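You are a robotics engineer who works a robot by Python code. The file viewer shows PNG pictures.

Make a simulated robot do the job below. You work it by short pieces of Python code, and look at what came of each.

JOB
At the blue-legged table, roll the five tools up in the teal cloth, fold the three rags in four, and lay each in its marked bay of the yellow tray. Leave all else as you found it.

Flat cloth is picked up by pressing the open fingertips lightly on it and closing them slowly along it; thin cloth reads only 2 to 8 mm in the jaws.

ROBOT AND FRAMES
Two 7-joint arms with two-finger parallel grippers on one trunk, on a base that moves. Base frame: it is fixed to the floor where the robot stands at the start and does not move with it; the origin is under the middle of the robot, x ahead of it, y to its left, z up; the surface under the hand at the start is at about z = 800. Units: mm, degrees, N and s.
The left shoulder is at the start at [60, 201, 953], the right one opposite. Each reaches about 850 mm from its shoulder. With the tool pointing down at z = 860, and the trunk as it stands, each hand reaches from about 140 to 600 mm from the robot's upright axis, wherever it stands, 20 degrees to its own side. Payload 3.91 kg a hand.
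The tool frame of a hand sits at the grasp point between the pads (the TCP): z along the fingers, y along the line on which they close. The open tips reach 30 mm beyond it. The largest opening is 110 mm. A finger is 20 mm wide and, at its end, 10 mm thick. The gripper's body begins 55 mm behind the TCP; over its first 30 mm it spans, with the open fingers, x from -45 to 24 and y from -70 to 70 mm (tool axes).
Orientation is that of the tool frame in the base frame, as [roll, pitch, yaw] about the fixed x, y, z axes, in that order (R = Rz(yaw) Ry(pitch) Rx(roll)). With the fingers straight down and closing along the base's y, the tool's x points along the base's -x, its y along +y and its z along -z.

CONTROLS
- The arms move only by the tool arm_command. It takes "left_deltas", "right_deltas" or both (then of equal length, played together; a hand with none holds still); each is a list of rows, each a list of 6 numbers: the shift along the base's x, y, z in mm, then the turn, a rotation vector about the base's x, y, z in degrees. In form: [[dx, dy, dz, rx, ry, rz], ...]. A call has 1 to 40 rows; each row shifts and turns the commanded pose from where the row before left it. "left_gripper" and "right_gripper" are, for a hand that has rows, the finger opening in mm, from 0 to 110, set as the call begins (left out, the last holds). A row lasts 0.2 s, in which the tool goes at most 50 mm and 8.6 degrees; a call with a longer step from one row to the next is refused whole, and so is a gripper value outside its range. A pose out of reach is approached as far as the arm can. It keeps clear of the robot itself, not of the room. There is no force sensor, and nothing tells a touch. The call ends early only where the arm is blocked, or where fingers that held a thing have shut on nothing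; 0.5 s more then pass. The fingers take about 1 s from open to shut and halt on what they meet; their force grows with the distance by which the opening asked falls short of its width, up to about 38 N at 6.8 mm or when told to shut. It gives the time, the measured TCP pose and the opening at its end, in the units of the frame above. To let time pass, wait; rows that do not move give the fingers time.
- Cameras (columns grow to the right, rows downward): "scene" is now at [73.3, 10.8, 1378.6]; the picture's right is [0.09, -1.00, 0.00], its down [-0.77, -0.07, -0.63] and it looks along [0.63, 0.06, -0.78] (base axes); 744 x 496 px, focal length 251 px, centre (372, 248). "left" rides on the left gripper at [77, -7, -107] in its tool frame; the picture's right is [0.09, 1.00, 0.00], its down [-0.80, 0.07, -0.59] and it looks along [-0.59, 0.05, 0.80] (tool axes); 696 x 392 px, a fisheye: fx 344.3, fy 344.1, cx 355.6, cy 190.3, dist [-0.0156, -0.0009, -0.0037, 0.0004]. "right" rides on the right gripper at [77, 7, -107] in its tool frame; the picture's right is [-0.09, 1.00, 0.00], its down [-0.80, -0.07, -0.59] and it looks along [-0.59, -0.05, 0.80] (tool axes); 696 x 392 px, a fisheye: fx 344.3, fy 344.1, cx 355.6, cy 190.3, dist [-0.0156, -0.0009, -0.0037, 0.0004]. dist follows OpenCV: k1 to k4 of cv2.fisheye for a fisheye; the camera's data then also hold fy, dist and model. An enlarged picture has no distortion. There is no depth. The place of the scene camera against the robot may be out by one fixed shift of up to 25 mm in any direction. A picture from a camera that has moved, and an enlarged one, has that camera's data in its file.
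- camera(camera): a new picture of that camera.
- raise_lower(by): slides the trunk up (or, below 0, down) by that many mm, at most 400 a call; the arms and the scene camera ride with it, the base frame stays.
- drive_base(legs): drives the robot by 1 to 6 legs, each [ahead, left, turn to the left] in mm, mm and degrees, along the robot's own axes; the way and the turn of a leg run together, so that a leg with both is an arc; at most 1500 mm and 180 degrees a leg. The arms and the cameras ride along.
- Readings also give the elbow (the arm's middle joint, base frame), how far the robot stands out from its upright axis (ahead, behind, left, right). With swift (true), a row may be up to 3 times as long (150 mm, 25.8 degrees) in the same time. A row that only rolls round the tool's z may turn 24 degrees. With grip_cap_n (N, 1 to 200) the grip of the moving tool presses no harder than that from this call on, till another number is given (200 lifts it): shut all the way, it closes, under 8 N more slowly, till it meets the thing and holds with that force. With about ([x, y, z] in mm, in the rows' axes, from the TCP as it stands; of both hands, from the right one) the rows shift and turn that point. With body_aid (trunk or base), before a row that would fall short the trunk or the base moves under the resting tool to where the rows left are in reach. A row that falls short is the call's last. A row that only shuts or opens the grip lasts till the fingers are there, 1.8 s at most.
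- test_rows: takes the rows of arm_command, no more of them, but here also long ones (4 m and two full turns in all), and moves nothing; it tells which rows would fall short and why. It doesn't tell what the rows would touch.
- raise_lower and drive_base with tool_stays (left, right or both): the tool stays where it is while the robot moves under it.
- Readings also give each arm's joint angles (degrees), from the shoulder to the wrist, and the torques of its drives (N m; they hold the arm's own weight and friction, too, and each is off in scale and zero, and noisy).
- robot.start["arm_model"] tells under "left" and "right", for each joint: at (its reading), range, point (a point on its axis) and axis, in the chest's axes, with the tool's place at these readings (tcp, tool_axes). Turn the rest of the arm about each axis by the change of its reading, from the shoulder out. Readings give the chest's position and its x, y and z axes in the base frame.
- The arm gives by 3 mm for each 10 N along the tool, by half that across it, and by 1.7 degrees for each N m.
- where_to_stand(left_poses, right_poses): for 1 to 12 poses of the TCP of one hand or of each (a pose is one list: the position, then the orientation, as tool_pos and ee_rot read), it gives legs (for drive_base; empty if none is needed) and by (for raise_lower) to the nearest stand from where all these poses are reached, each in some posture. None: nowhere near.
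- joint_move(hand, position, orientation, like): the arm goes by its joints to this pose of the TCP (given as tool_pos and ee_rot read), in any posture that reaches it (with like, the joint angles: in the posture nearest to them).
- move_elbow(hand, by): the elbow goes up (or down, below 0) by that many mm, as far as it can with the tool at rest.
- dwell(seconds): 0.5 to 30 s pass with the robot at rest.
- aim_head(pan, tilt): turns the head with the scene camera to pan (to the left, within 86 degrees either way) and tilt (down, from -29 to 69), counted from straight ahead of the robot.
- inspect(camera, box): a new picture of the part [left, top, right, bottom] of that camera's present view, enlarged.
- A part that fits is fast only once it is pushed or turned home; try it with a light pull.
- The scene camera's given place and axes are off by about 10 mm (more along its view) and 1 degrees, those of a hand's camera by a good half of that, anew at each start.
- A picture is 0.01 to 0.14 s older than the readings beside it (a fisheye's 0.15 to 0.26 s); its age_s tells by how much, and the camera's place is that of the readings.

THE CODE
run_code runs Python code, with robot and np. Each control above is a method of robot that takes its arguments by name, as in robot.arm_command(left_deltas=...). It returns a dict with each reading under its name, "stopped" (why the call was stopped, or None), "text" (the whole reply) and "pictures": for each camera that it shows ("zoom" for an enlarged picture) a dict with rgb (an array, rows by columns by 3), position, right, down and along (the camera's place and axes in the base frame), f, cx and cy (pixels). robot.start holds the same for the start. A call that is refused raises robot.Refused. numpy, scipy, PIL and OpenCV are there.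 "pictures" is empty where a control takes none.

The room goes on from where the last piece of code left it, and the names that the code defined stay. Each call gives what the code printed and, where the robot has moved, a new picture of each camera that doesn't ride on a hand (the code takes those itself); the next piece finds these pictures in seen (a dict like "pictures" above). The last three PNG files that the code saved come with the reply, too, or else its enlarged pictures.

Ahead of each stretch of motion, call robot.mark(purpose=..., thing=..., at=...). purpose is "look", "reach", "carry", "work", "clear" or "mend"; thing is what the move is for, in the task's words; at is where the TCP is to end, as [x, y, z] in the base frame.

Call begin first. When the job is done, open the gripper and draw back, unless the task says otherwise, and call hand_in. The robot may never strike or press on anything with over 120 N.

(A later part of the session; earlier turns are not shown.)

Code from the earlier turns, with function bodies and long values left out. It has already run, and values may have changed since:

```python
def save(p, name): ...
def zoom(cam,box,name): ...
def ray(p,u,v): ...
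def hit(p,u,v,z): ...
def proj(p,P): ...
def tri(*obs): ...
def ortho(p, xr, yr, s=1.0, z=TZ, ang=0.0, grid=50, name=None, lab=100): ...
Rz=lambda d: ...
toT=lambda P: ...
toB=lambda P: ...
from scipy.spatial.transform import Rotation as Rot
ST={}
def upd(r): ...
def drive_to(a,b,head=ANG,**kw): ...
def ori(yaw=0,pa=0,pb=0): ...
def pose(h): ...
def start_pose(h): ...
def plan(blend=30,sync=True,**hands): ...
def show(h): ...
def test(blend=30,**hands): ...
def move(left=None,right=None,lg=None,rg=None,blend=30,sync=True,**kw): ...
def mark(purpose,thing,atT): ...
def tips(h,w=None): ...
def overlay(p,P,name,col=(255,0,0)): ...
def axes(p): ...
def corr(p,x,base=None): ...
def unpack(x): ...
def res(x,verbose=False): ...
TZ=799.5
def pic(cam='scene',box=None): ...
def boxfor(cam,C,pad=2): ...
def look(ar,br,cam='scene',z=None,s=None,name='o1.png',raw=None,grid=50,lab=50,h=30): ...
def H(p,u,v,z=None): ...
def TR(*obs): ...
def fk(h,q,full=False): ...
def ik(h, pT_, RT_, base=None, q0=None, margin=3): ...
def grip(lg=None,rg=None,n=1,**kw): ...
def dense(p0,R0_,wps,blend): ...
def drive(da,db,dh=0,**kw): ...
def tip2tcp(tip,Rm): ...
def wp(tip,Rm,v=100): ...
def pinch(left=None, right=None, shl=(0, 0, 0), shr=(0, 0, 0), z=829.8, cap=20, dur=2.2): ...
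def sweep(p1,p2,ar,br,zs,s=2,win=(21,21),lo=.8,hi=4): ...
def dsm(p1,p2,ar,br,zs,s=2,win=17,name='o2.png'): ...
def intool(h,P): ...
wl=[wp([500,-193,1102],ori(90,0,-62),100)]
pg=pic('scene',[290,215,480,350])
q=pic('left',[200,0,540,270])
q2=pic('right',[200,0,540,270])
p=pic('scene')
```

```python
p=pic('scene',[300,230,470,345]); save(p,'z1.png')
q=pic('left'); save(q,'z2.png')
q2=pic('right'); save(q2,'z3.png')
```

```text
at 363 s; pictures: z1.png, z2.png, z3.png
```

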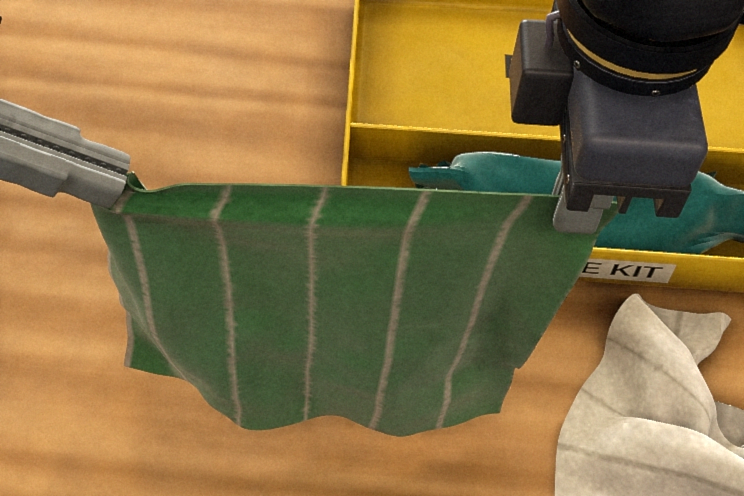

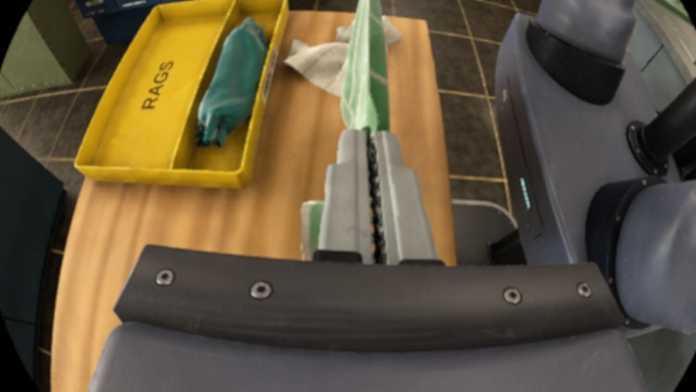

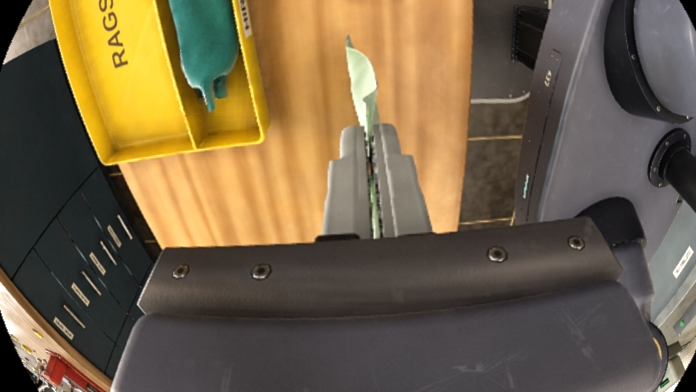

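```python
def Rb(pa): return Rot.from_rotvec(np.radians([0,-pa,0])).as_matrix()
def lowz(tip,Rm,w=10):
    tcp=tip2tcp(tip,Rm)
    P=[[x,y,z] for x in(-45,24) for y in(-70,70) for z in(-55,-85)]+[[x,y,-130] for x in(-50,50) for y in(-50,50)]
    F=[[x,y,30] for x in(-10,10) for y in(-w/2-10,w/2+10)]
    return round(min((tcp+Rm@np.array(p))[2] for p in P),1), round(min((tcp+Rm@np.array(p))[2] for p in F),1)
for pb in(-62,-50,-45,-40):
    for pa in(0,15,25,35): print(pb,pa,lowz([500,0,815],Rb(pa)@ori(90,0,pb),20),end=' | ')
    print()
for pa in(30,40,45,50): print('R',pa,lowz([500,0,815],Rb(pa)@ori(90),20))
RL=ori(90,0,-62);RR=ori(90)
db=145
path=[(460,1072,170),(515,1030,120),(595,990,120),(645,928,100)]
wl=[wp([a,-169+db,z],RL,v) for a,z,v in path]; wr=[wp([a,-401+db,z],RR,v) for a,z,v in path]
wl2=[wp([590,-169+db,890],Rb(15)@ori(90,0,-52),100),wp([530,-169+db,818],Rb(25)@ori(90,0,-45),100)]
wr2=[wp([590,-401+db,890],Rb(25)@ori(90),100),wp([530,-401+db,815],Rb(45)@ori(90),100)]
test(left=wl+wl2,right=wr+wr2)
```

```text
-62 0 (np.float64(815.2), np.float64(806.2)) | -62 15 (np.float64(797.0), np.float64(801.3)) | -62 25 (np.float64(785.6), np.float64(798.5)) | -62 35 (np.float64(775.0), np.float64(796.3)) | 
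-50 0 (np.float64(835.2), np.float64(807.3)) | -50 15 (np.float64(816.4), np.float64(802.4)) | -50 25 (np.float64(803.7), np.float64(799.6)) | -50 35 (np.float64(791.4), np.float64(797.3)) | 
-45 0 (np.float64(843.3), np.float64(807.9)) | -45 15 (np.float64(824.2), np.float64(803.0)) | -45 25 (np.float64(811.1), np.float64(800.1)) | -45 35 (np.float64(798.0), np.float64(797.7)) | 
-40 0 (np.float64(851.2), np.float64(808.6)) | -40 15 (np.float64(831.8), np.float64(803.6)) | -40 25 (np.float64(818.2), np.float64(800.7)) | -40 35 (np.float64(804.5), np.float64(798.3)) | 
R 30 (np.float64(853.6), np.float64(805.0))
R 40 (np.float64(835.1), np.float64(802.1))
R 45 (np.float64(825.6), np.float64(800.9))
R 50 (np.float64(816.0), np.float64(799.7))
25 rows: every row is in reach
at 363 s; pictures: scene
```

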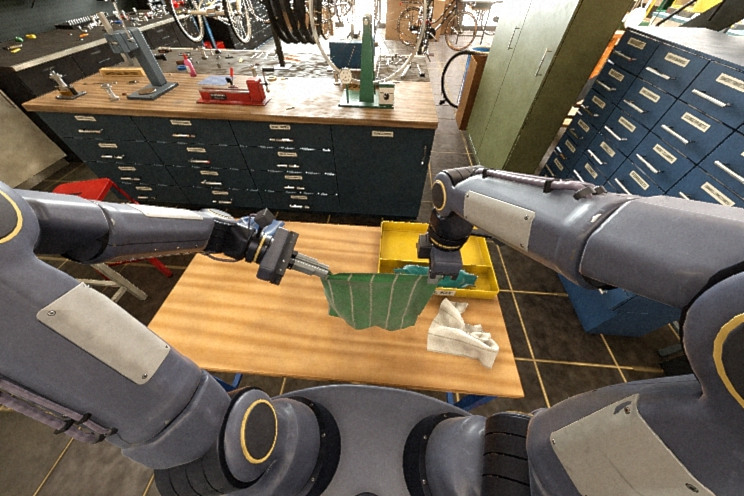

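```python
mark('work','green rag: lay its lower half on the table',wr[-1][0])
r=move(left=wl,right=wr,blend=40)
p=look((440,720),(-310,40),raw='z1.png',h=130,grid=20,lab=40)
save(pic('right'),'z2.png')
```

```text
left T [644.    3.4 940.4] z [-0.   -0.88 -0.47] y [-1.  0.  0.] w 2.4 q [29, 57, -8, 68, 40, 85, 40]
right T [ 643.8 -255.   958.5] z [-0.  0. -1.] y [-1.   -0.01  0.  ] w 1.9 q [-48, 66, -34, 76, 17, 54, -73]
at 367 s; pictures: scene, z1.png, o1.png, z2.png
```

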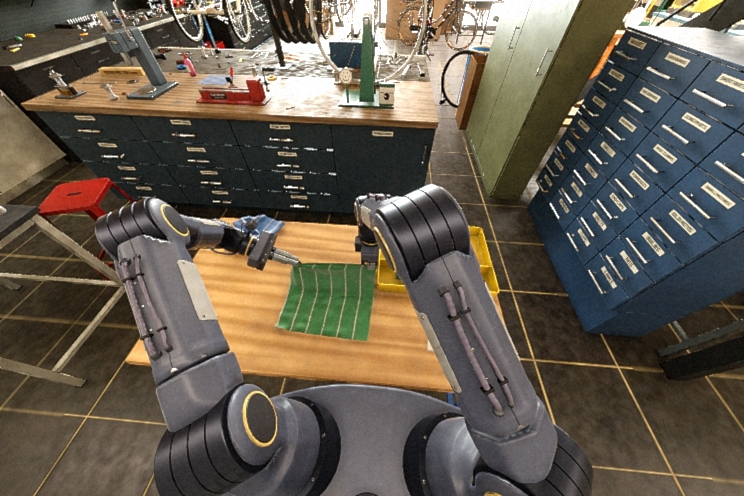

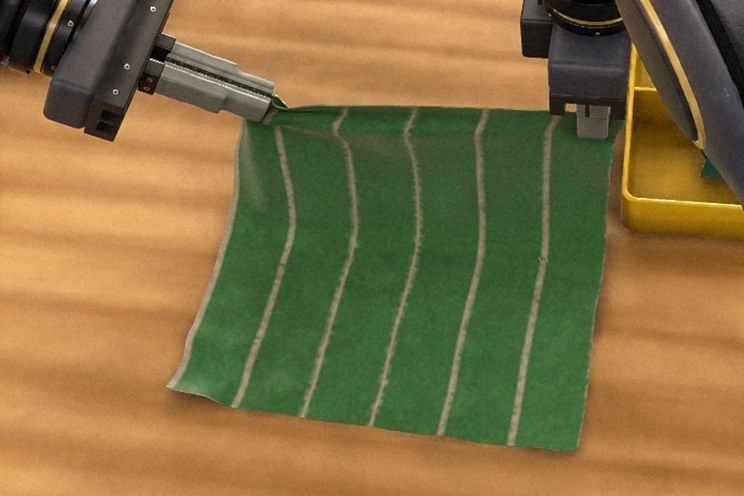

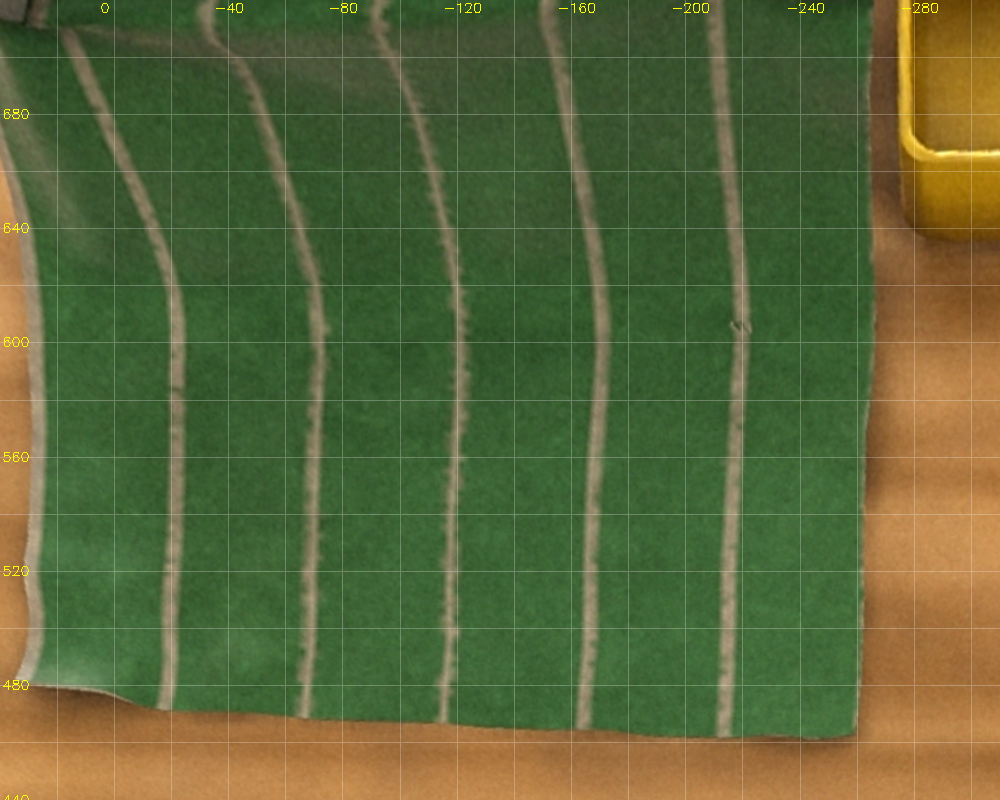

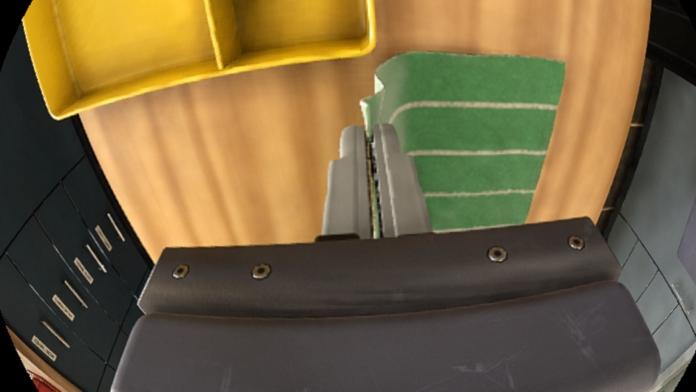

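```python
p1=pic('scene',boxfor('scene',np.array([[450,70,800],[540,-30,800],[450,-30,830],[540,70,830]]))); save(p1,'z1.png')
p2=pic('scene',boxfor('scene',np.array([[644,40,880],[644,-80,880],[644,40,980],[644,-80,980]]))); save(p2,'z2.png')
p3=pic('left'); save(p3,'z3.png')
```

```text
at 367 s; pictures: z1.png, z2.png, z3.png
```

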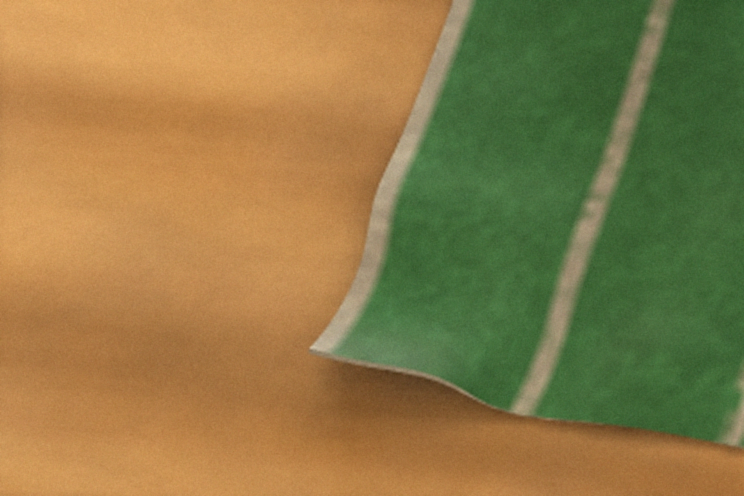

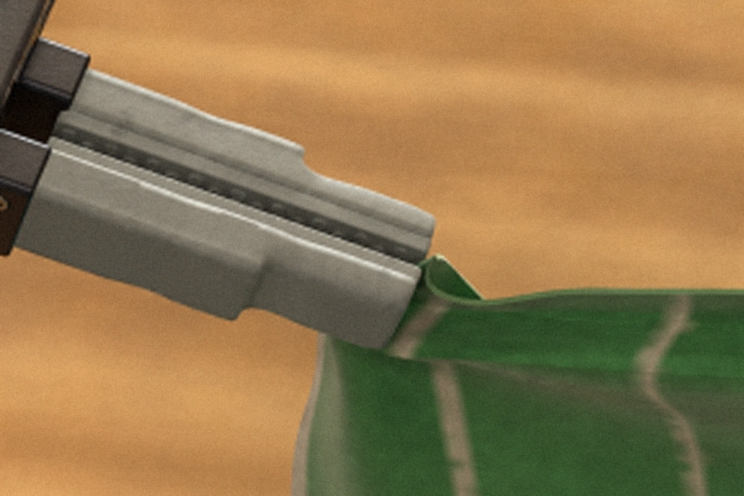

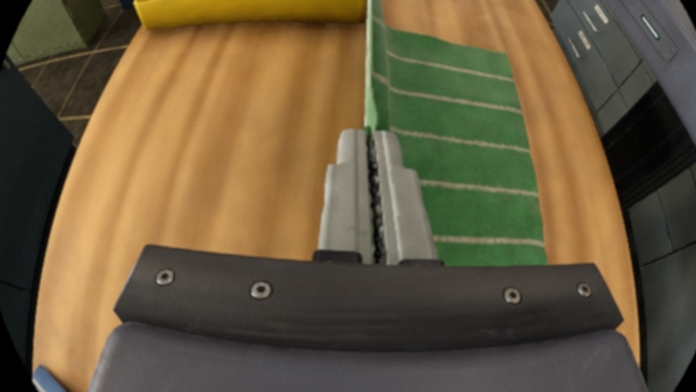

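```python
wr=[wp([600,-253,920],Rb(10)@ori(90),110),wp([540,-250,893],Rb(25)@ori(90),110),wp([497,-248,850],Rb(36)@ori(90),100),wp([479,-247,814],Rb(40)@ori(90),70)]
wl=[wp([603,-22,918],Rb(5)@ori(90,0,-58),110),wp([547,-20,891],Rb(12)@ori(90,0,-53),110),wp([507,-18,850],Rb(18)@ori(90,0,-48),100),wp([490,-17,817],Rb(20)@ori(90,0,-44),70)]
print(lowz([490,-17,817],Rb(20)@ori(90,0,-44),20))
mark('work','green rag: first fold',wr[-1][0])
r=move(left=wl,right=wr,blend=25)
p=look((430,680),(-310,80),raw='z1.png',h=40,grid=20,lab=40)
save(pic('right'),'z2.png')
```

```text
(np.float64(821.1), np.float64(803.6))
!! right err [ 5.3  0.  13.2] 1.0
clock: 370.0
left_tool_pos: [444.6, 189.1, 841.1]
left_ee_rot: [-153.3, -41.9, -86.1]
left_grip_width: 2.4
left_joint angles: [45.4, 48.8, -5.2, 109.1, 47.8, 44.9, -11.3]
left_joint torques: [-2.2, -16.5, 0.66, -2.07, 0.34, 0.21, -0.15]
left_elbow: [285.0, 282.0, 1284.0]
right_tool_pos: [524.2, -49.3, 850.2]
right_ee_rot: [-140.9, -0.1, -66.9]
right_grip_width: 1.9
right_joint angles: [-89.0, 84.3, -32.1, 122.5, 35.4, -16.5, -49.2]
right_joint torques: [-1.04, -8.19, -2.9, 3.57, 0.49, -0.12, -0.09]
right_elbow: [257.0, -103.0, 1284.0]
right hand out of reach, approached as far as the arm can: 
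left T [483.1   3.7 841.1] z [ 0.23 -0.71 -0.66] y [-0.94  0.   -0.33] w 2.4 q [45, 49, -5, 109, 48, 45, -11]
right T [ 465.  -247.   850.2] z [ 0.63  0.   -0.78] y [-0.78 -0.01 -0.63] w 1.9 q [-89, 84, -32, 122, 35, -16, -49]
at 370 s; pictures: scene, z1.png, o1.png, z2.png
```

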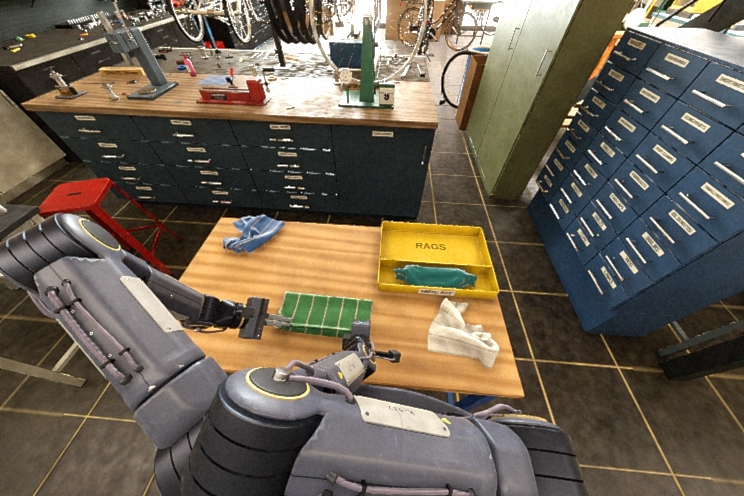

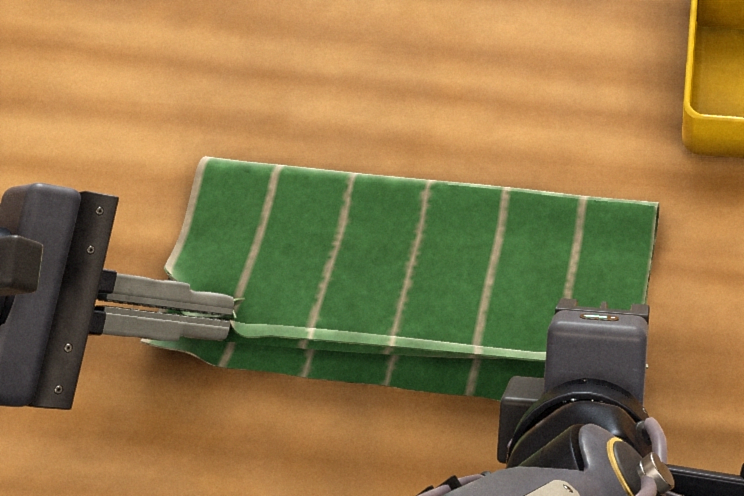

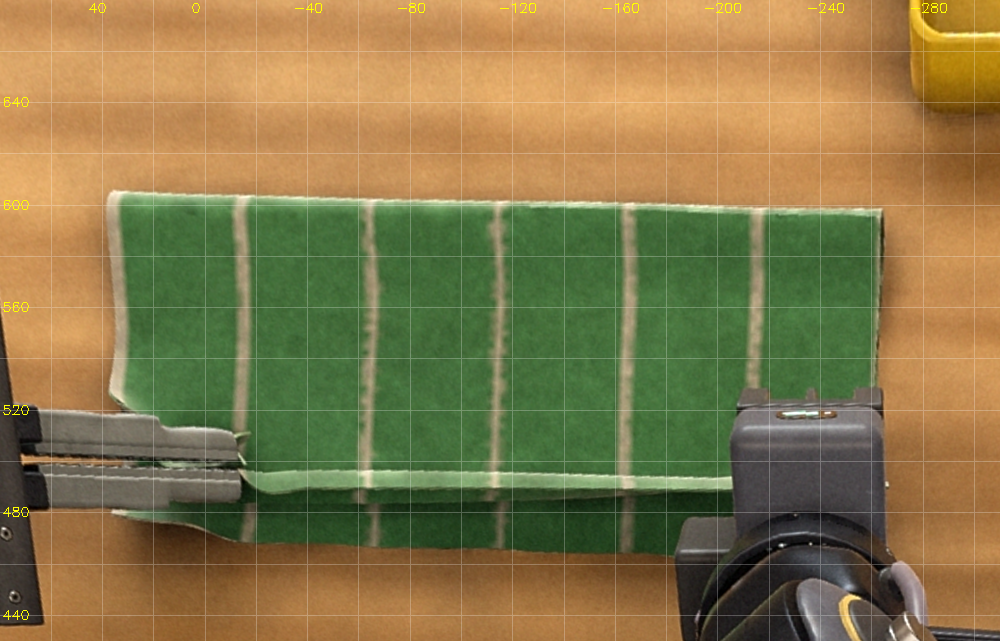

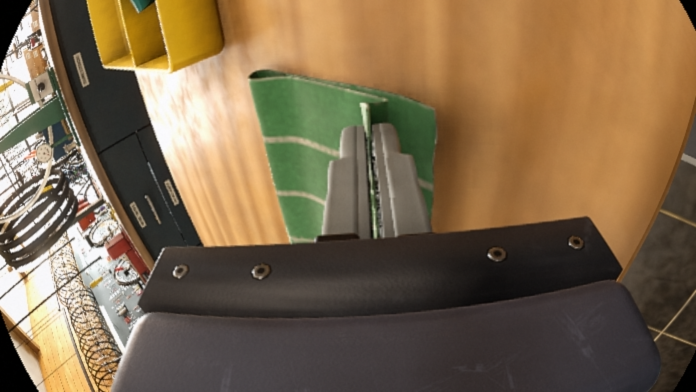

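```python
print(r['text'][560:1500])
p1=pic('right',[230,40,470,200]); save(p1,'z1.png')
p2=pic('left'); save(p2,'z2.png')
p3=pic('scene',boxfor('scene',np.array([[450,70,800],[560,-80,800],[450,-80,850],[560,70,850]]))); save(p3,'z3.png')
print([ (j['range']) for j in robot.start['arm_model']['right']['joints']] if 'joints' in robot.start['arm_model']['right'] else robot.start['arm_model']['right'].keys())
```

```text
each, approached as far as the arm can: row 12 (row 12: the arm would meet the robot's body; short by 6.0 mm and 1.0 degrees)
left joints allow a turn about the tool's z of: [250.0, -200.0]
right joints allow a turn about the tool's z of: [40.0, -40.0]
trunk travel left (down, up): [-582.0, 8.0]
robot x, y, heading: [236.3, -225.7, 22.4]
stands out: [400.0, 290.0, 520.0, 290.0]
chest position: [235.5, -220.5, 1137.2]
chest axes: [[0.9242, 0.3818, -0.0012], [-0.3818, 0.9242, -0.0018], [0.0004, 0.0021, 1.0]]
head pan, tilt: [5.2, 50.9]
dict_keys(['at', 'range', 'point', 'axis', 'slides', 'tcp', 'tool_axes'])
at 370 s; pictures: z1.png, z2.png, z3.png
```

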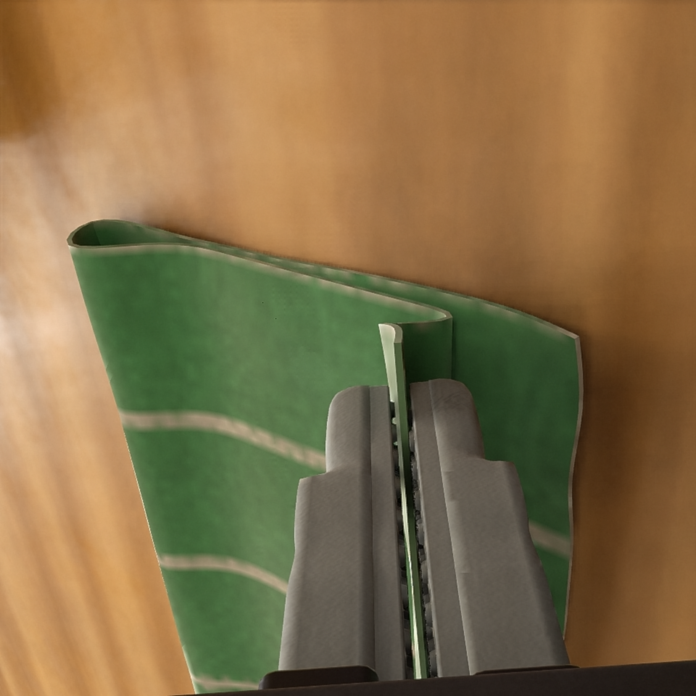

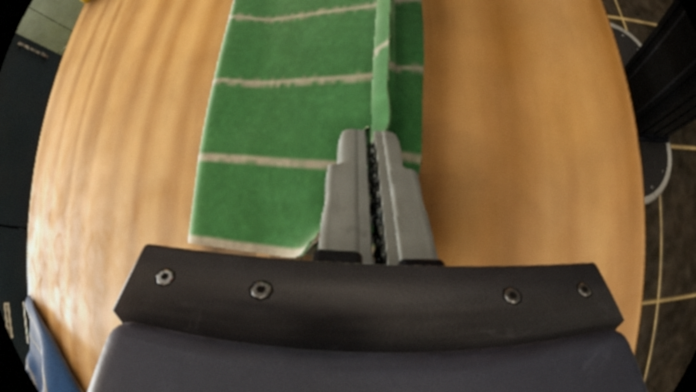

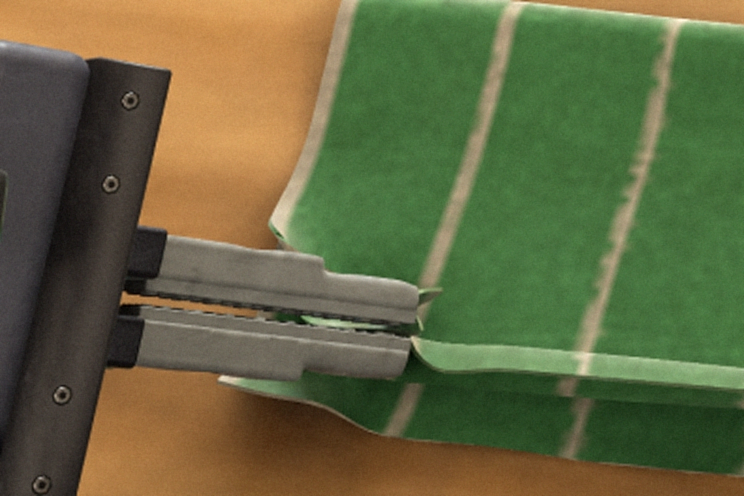

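```python
def HP(p,u,v,ax,val):
    A=H(p,u,v,700.);B=H(p,u,v,900.); t=(val-A[ax])/(B[ax]-A[ax]); return A+t*(B-A)
pts=[(578,337),(490,302),(300,265),(150,230),(110,220),(80,228),(68,241),(80,247),(130,245),(200,250),(300,275),(400,302),(445,313),(452,318),(440,321),(402,324),(380,325)]
P=np.array([HP(p1,u,v,1,-262.) for u,v in pts]); print(P.round(1)); print(np.r_[0,np.cumsum(np.linalg.norm(np.diff(P,axis=0),axis=1))].round(0))
print(H(p1,578,337,TZ+1))
print(robot.start['arm_model']['right']['range'])
```

```text
[[ 461.  -262.   806. ]
 [ 482.6 -262.   799.3]
 [ 530.2 -262.   799.5]
 [ 583.6 -262.   796.4]
 [ 601.4 -262.   795.1]
 [ 603.5 -262.   803.2]
 [ 597.1 -262.   811.5]
 [ 589.9 -262.   813.2]
 [ 578.8 -262.   806.7]
 [ 559.2 -262.   801.9]
 [ 525.9 -262.   804.2]
 [ 497.8 -262.   806.9]
 [ 487.  -262.   807.5]
 [ 484.5 -262.   808.9]
 [ 485.7 -262.   811. ]
 [ 491.1 -262.   815.2]
 [ 494.3 -262.   817.5]]
[  0.  23.  70. 124. 142. 150. 160. 168. 181. 201. 234. 262. 273. 276.
 279. 285. 289.]
[ 463.8 -259.3  800.5]
[[-129.0, 129.0], [-84.0, 118.0], [-147.0, 147.0], [2.0, 152.0], [-164.0, 164.0], [-115.0, 115.0], [-172.0, 172.0]]
at 370 s; pictures: none, as the robot has not moved
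```

```python
print(HP(p1,398,345,1,-262.))
wr=[wp([474,-247,850],Rb(30)@ori(90),90),wp([480,-235,900],Rb(10)@ori(70),150),wp([520,-150,910],ori(0),180)]
wl=[wp([478,5,838],Rb(20)@ori(90,0,-44),90),wp([475,70,920],ori(80,0,-30),170),wp([480,150,960],ori(45,0,-10),180)]
test(left=wl,right=wr,blend=25)
```

```text
[ 486.03816382 -262.          822.95229523]
16 rows: every row is in reach
at 370 s; pictures: scene
```

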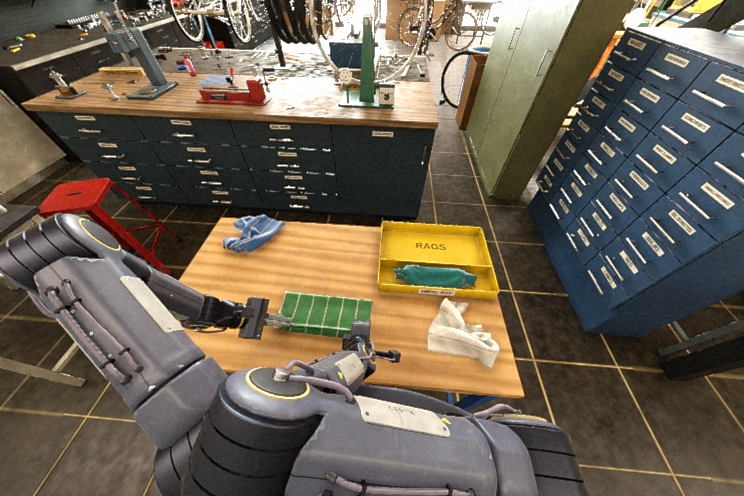

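```python
wr=[wp([474,-247,850],Rb(30)@ori(90),90),wp([485,-235,900],Rb(10)@ori(70),150),wp([525,-150,915],ori(0),180)]
wl=[wp([478,5,838],Rb(20)@ori(90,0,-44),90),wp([475,80,920],ori(80,0,-25),170)]
mark('clear','green rag',wr[-1][0])
grip(lg=22,rg=22,n=2)
r=move(left=wl,right=wr,blend=25)
p=look((420,650),(-310,80),raw='z1.png',h=40,grid=20,lab=40)
save(pic('right'),'z2.png')
```

```text
t 375.3 w 22.4 21.9
left T [475.7  92.9 947.2] z [ 0.01 -0.43 -0.9 ] y [-0.98  0.16 -0.08] w 22.4 q [24, 29, -25, 106, 20, 53, 21]
right T [ 525.3 -151.2  945. ] z [-0.01  0.   -1.  ] y [0. 1. 0.] w 21.9 q [-77, 78, -53, 85, 48, 58, 14]
at 380 s; pictures: scene, z1.png, o1.png, z2.png
```

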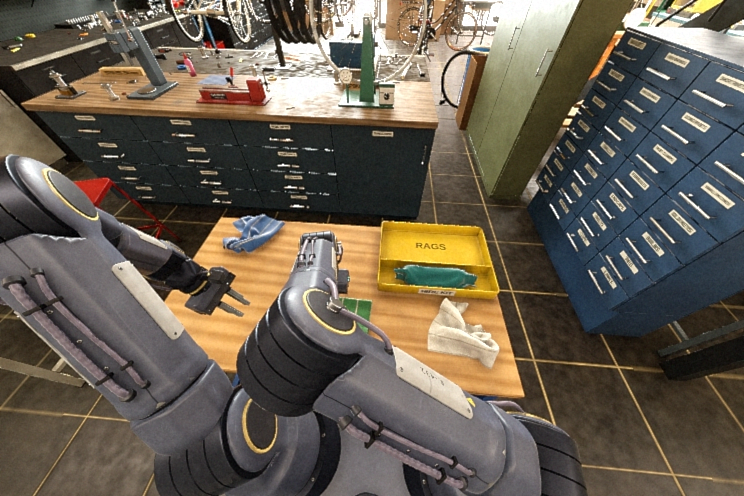

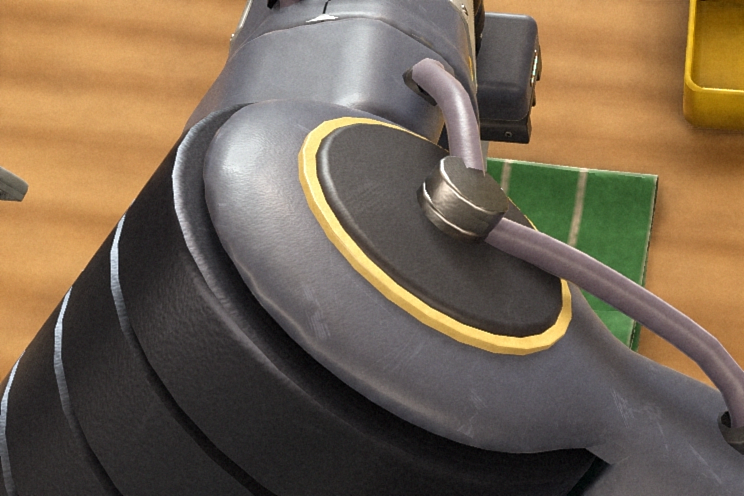

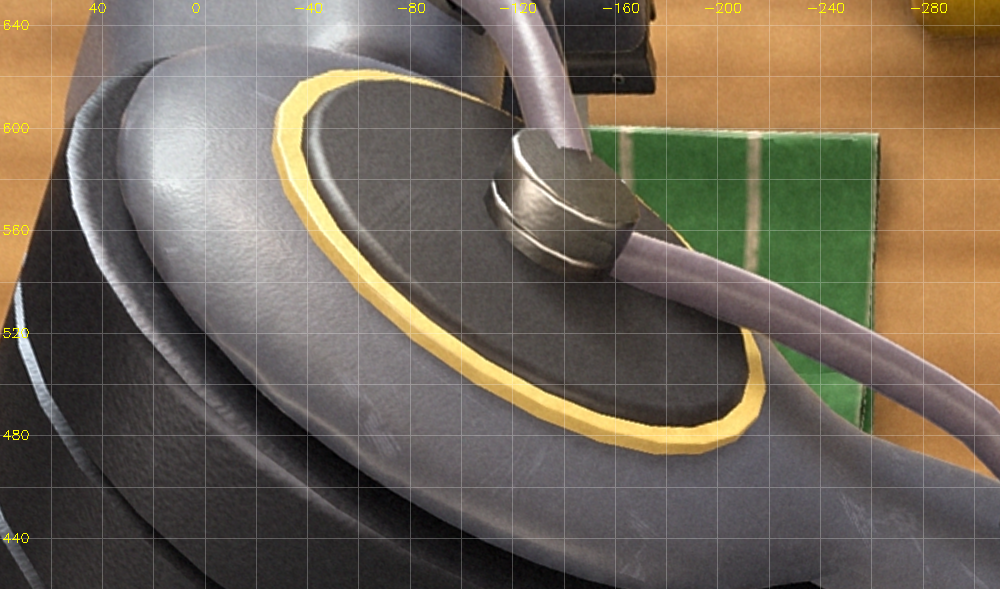

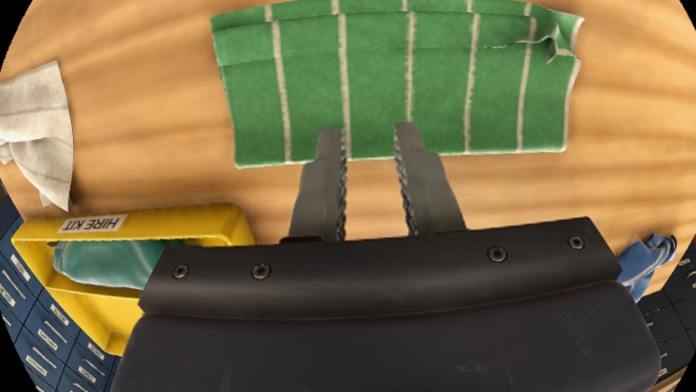

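```python
p=look((420,640),(-290,70),cam='right',raw='z1.png',h=20,grid=20,lab=40)
q=pic('left',boxfor('left',np.array([[440,60,800],[560,-80,800],[440,-80,840],[560,60,840]]))); save(q,'z2.png')
```

```text
at 380 s; pictures: z1.png, o1.png, z2.png
```

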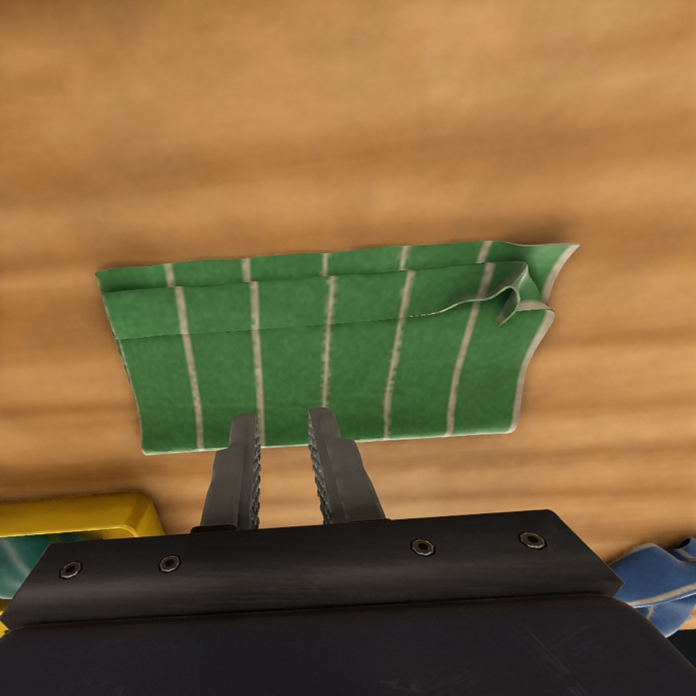

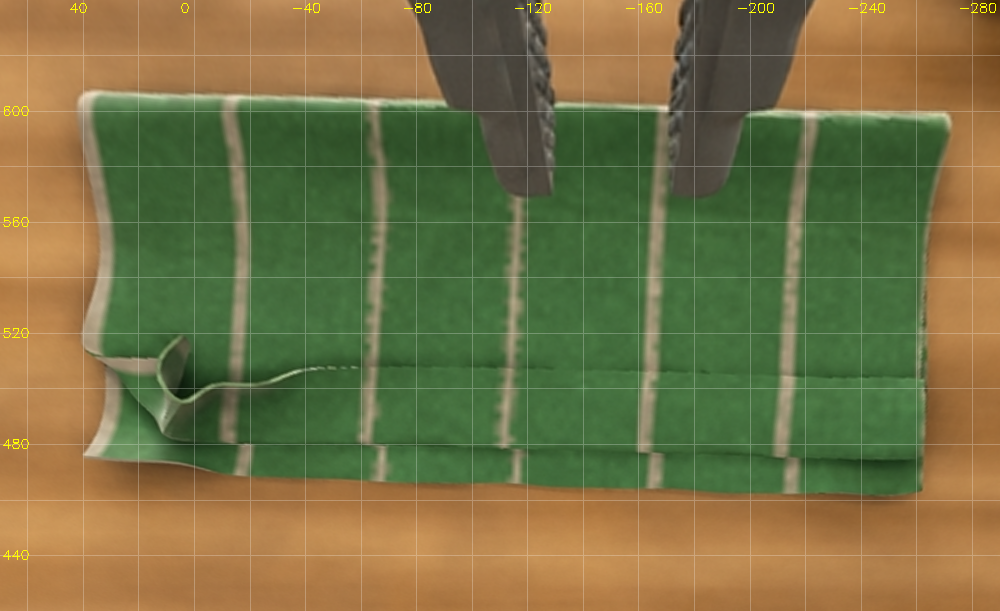

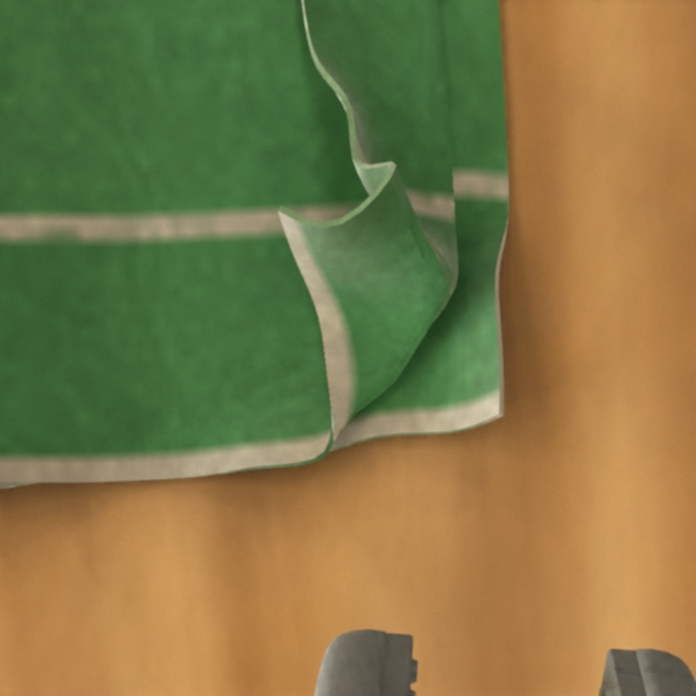

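```python
p=pic('right',boxfor('right',np.array([[450,50,800],[540,-60,800],[450,-60,840],[540,50,840]]))); save(p,'z1.png')
ps=pic('scene'); 
```

```text
at 380 s; pictures: z1.png
```

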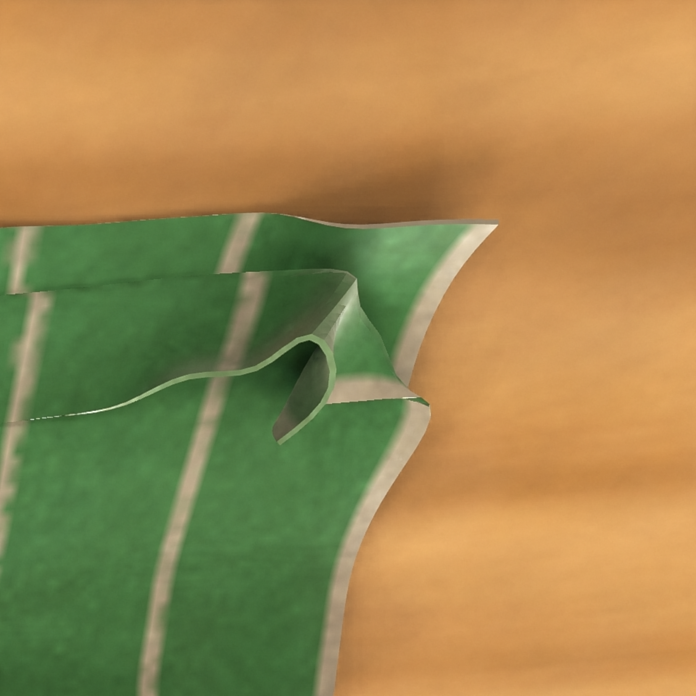

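```python
print('corner',TR((p,279,443),(q,280,210)))
print('kink',TR((p,310,338),(q,392,163)))
print('base',TR((p,428,405),(q,331,452)))
print('crease end',TR((p,354,277),(q,452,290)))
print('lower corner',TR((p,497,224),(q,502,415)))
print('edge',TR((p,215,375),(q,358,163)))
```

```text
corner (array([512.3, -10.4, 823.8]), [0.7, 0.7])
kink (array([489.6, -13.9, 830.2]), [0.6, 0.6])
base (array([510.4,  32.2, 808.7]), [1.2, 1.2])
crease end (array([481.5,   4.1, 810.7]), [0.7, 0.7])
lower corner (array([473.8,  29.4, 813.8]), [0.9, 0.9])
edge (array([498.5, -21.5, 810.2]), [1.3, 1.3])
at 380 s; pictures: none, as the robot has not moved
```

```python
M=np.array([490,12.7]); n=np.array([-.69,.72]); R44=ori(44)
def T3(k,z): return [*(M+k*n),z]
wl=[wp(T3(-18,860),R44,160),wp(T3(-18,811),R44,80),wp(T3(-10,811),R44,50),wp(T3(-3,819),R44,50),wp(T3(8,826),R44,50)]
test(left=wl,blend=6)
mark('mend','green rag: flipped corner',wl[-1][0])
r=move(left=wl,lg=44,blend=6)
p=pic('right',boxfor('right',np.array([[440,60,800],[540,-60,800],[440,-60,850],[540,60,850]]))); save(p,'z1.png')
save(pic('left',[230,40,470,200]),'z2.png')
```

```text
13 rows: every row is in reach
left T [484.5  18.2 856.5] z [ 0. -0. -1.] y [-0.69  0.73 -0.01] w 44.3 q [2, 43, -27, 121, -2, 12, 24]
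at 383 s; pictures: scene, z1.png, z2.png
```

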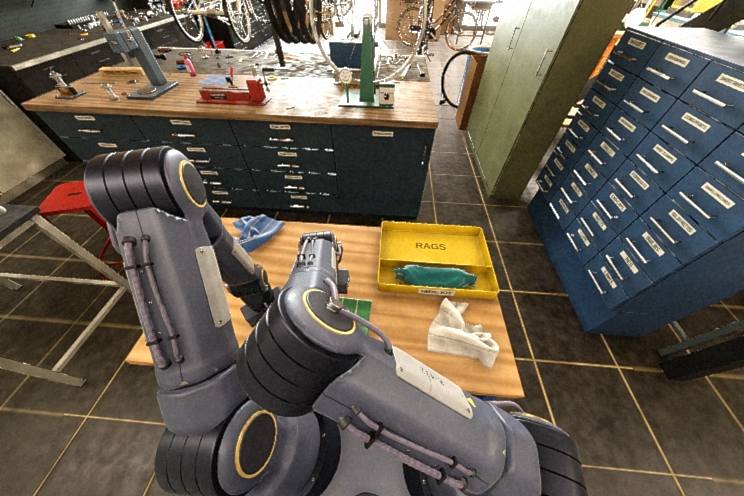

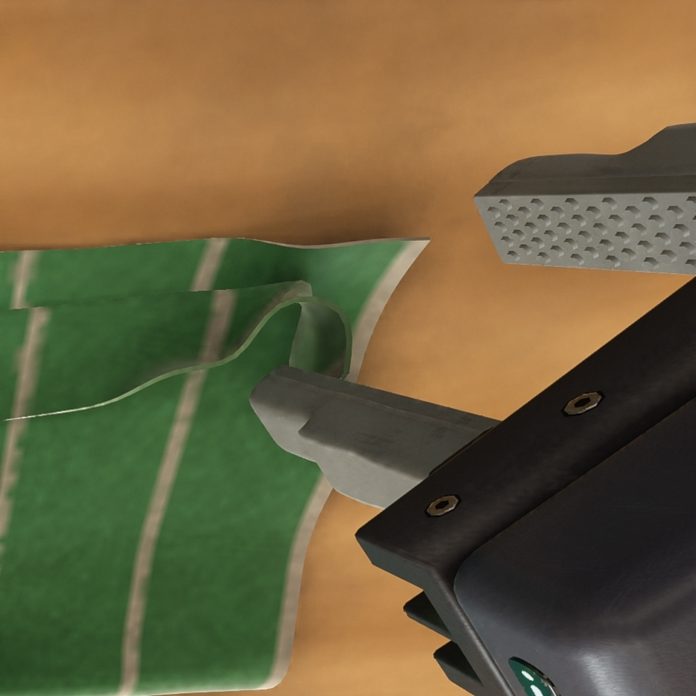

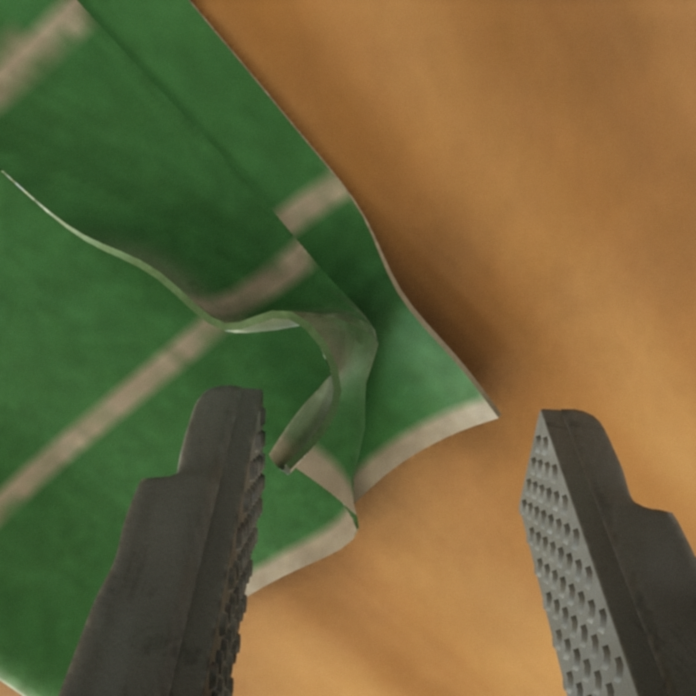

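```python
grip(lg=0,n=6,grip_cap_n=12)
p=pic('left',[230,40,470,200]); save(p,'z2.png')
if ST['left_grip_width']>0.8:
    wl=[wp([474,25,842],ori(44,8,-8),60),wp([468,27,858],ori(44,14,-14),60)]
    mark('mend','green rag: open the hem',wl[-1][0])
    r=move(left=wl,blend=8)
p=look((420,640),(-290,70),cam='right',name=None,raw='z1.png',h=50)
save(pic('left'),'z3.png')
```

```text
t 386.9 w 1.9 21.9
left T [461.   34.4 886.9] z [ 0.24 -0.25 -0.94] y [-0.65  0.68 -0.34] w 1.9 q [50, 30, 10, 128, -1, 9, 1]
at 389 s; pictures: scene, z2.png, z1.png, z3.png
```

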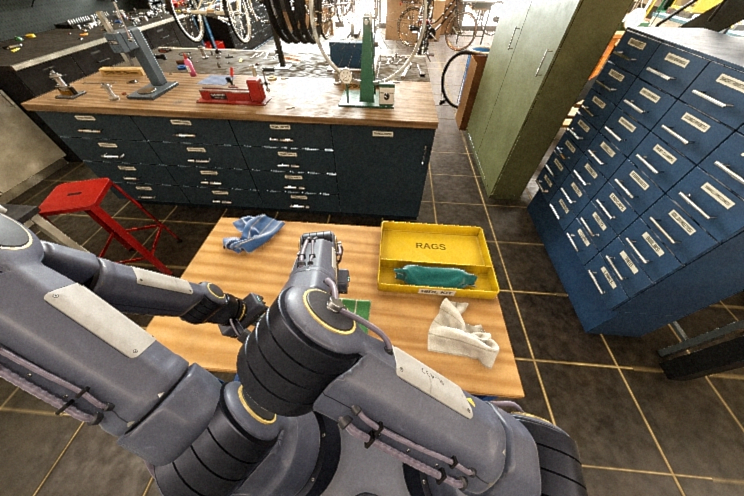

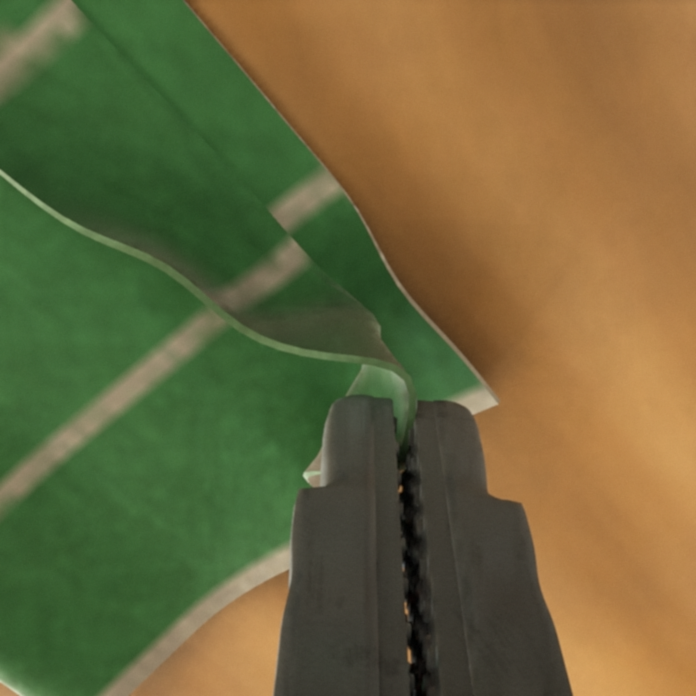

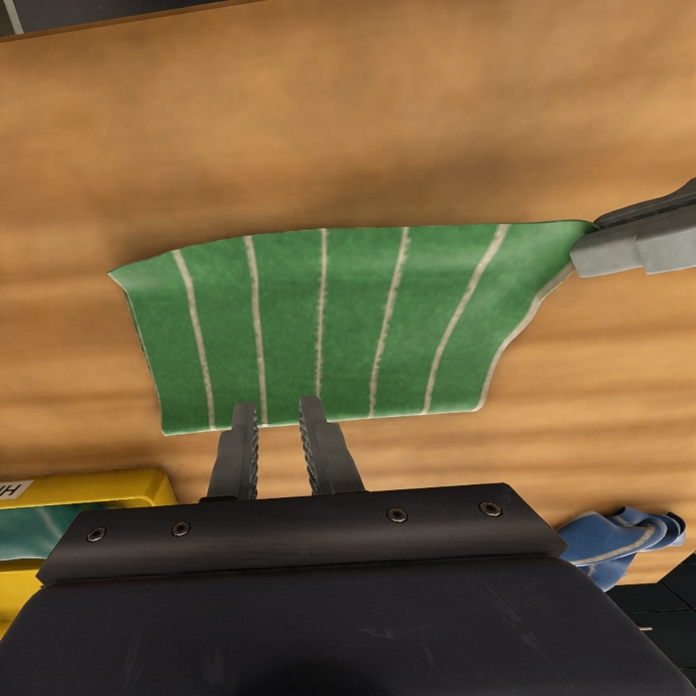

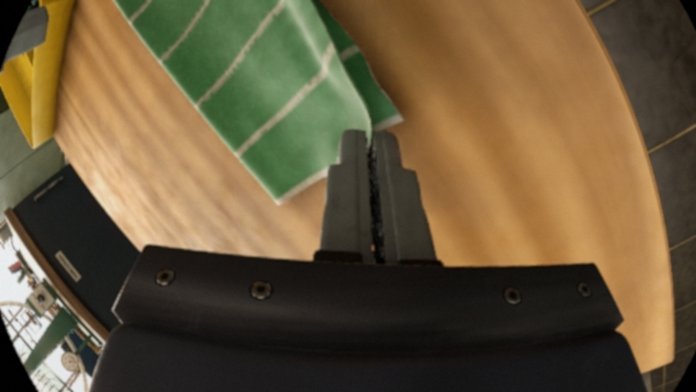

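```python
Rl=ori(44,28,-28)
wl=[wp([462,26,835],ori(44,22,-22),70),wp([464,23,815],Rl,60)]
print(lowz([464,23,815],Rl,20))
mark('mend','green rag: lay the corner flat',wl[-1][0])
r=move(left=wl,blend=8)
if not r['bad']:
    grip(lg=18,n=2)
    wl=[wp([446,42,824],Rl,70),wp([440,90,880],ori(44,14,-20),150),wp([450,150,940],ori(44,0,-10),180)]
    mark('clear','green rag',wl[-1][0])
    r=move(left=wl,blend=15)
p=look((420,640),(-290,70),cam='right',raw='z1.png',h=20,grid=20,lab=40)
save(pic('left'),'z3.png')
```

```text
(np.float64(835.6), np.float64(802.1))
left T [450.5  36.6 838. ] z [ 0.45 -0.45 -0.77] y [-0.53  0.56 -0.64] w 1.9 q [90, 51, 39, 123, -5, 9, -20]
t 391.1 w 17.8 21.9
left T [450.5 155.2 969.8] z [ 0.   -0.18 -0.98] y [-0.69  0.71 -0.13] w 17.8 q [62, 21, 21, 108, -20, 48, 14]
at 393 s; pictures: scene, z1.png, o1.png, z3.png
```

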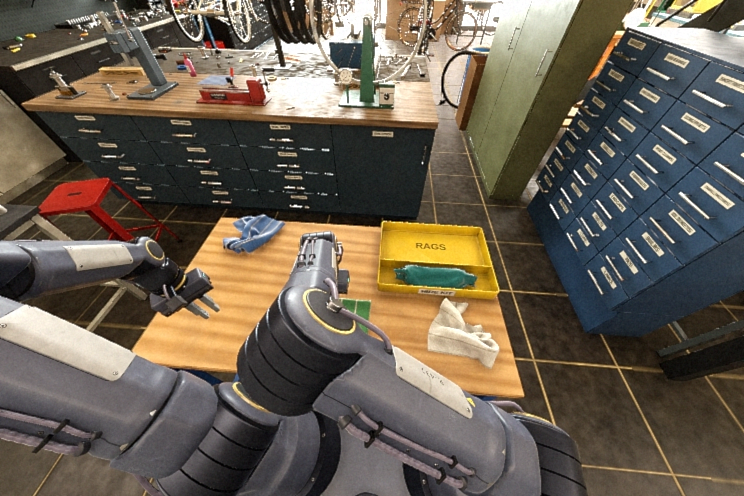

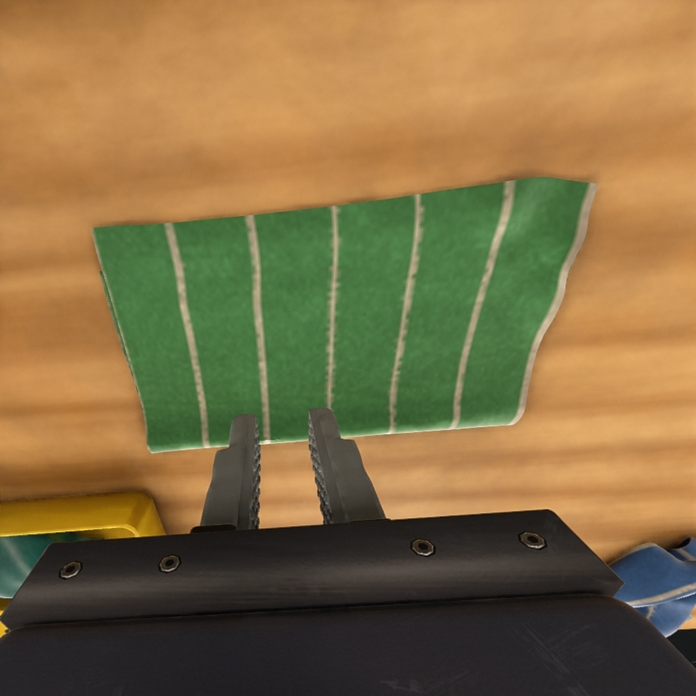

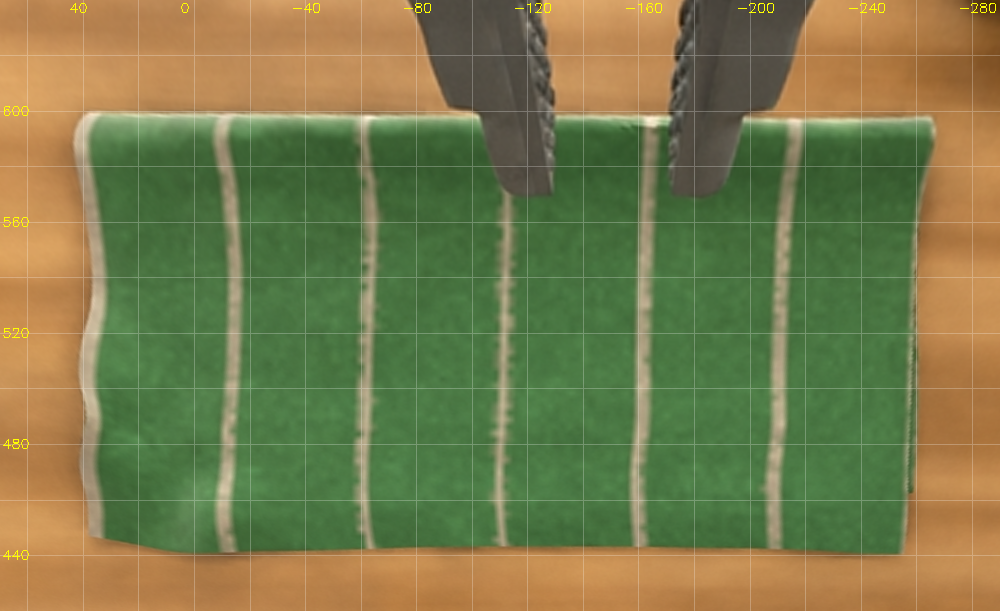

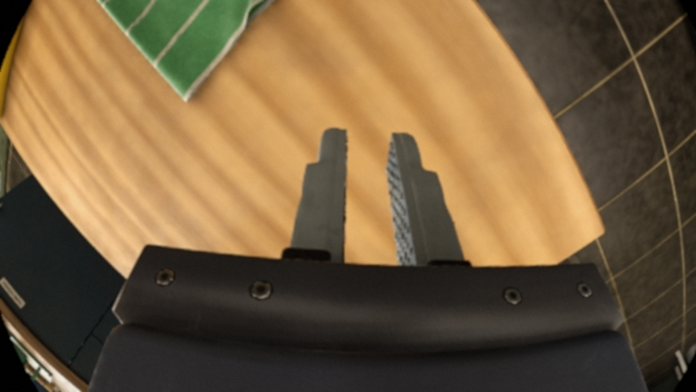

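```python
mark('reach','green rag: middle of the strip',[526,-111,830])
r=move(right=[([526,-111,870],ori(0),110)],rg=88)
pinch(right=(526,-111),z=830.5,cap=20,dur=3.2)
q=pic('left',boxfor('left',np.array([[420,30,800],[620,30,800],[420,-250,800],[620,-250,860]]))); save(q,'z2.png')
p=look((420,640),(-290,70),cam='right',name=None,raw='z1.png',h=20)
```

```text
right T [ 526.1 -111.8  869.5] z [-0. -0. -1.] y [-0.  1. -0.] w 87.8 q [-74, 89, -48, 76, 51, 55, 19]
right T [ 525.9 -111.7  832.1] z [-0. -0. -1.] y [-0.  1. -0.] w 87.8 q [-73, 93, -47, 74, 54, 52, 18]
w 17.8 12.7
t 404.8 w 17.8 11.1
at 405 s; pictures: scene, z2.png, z1.png
```

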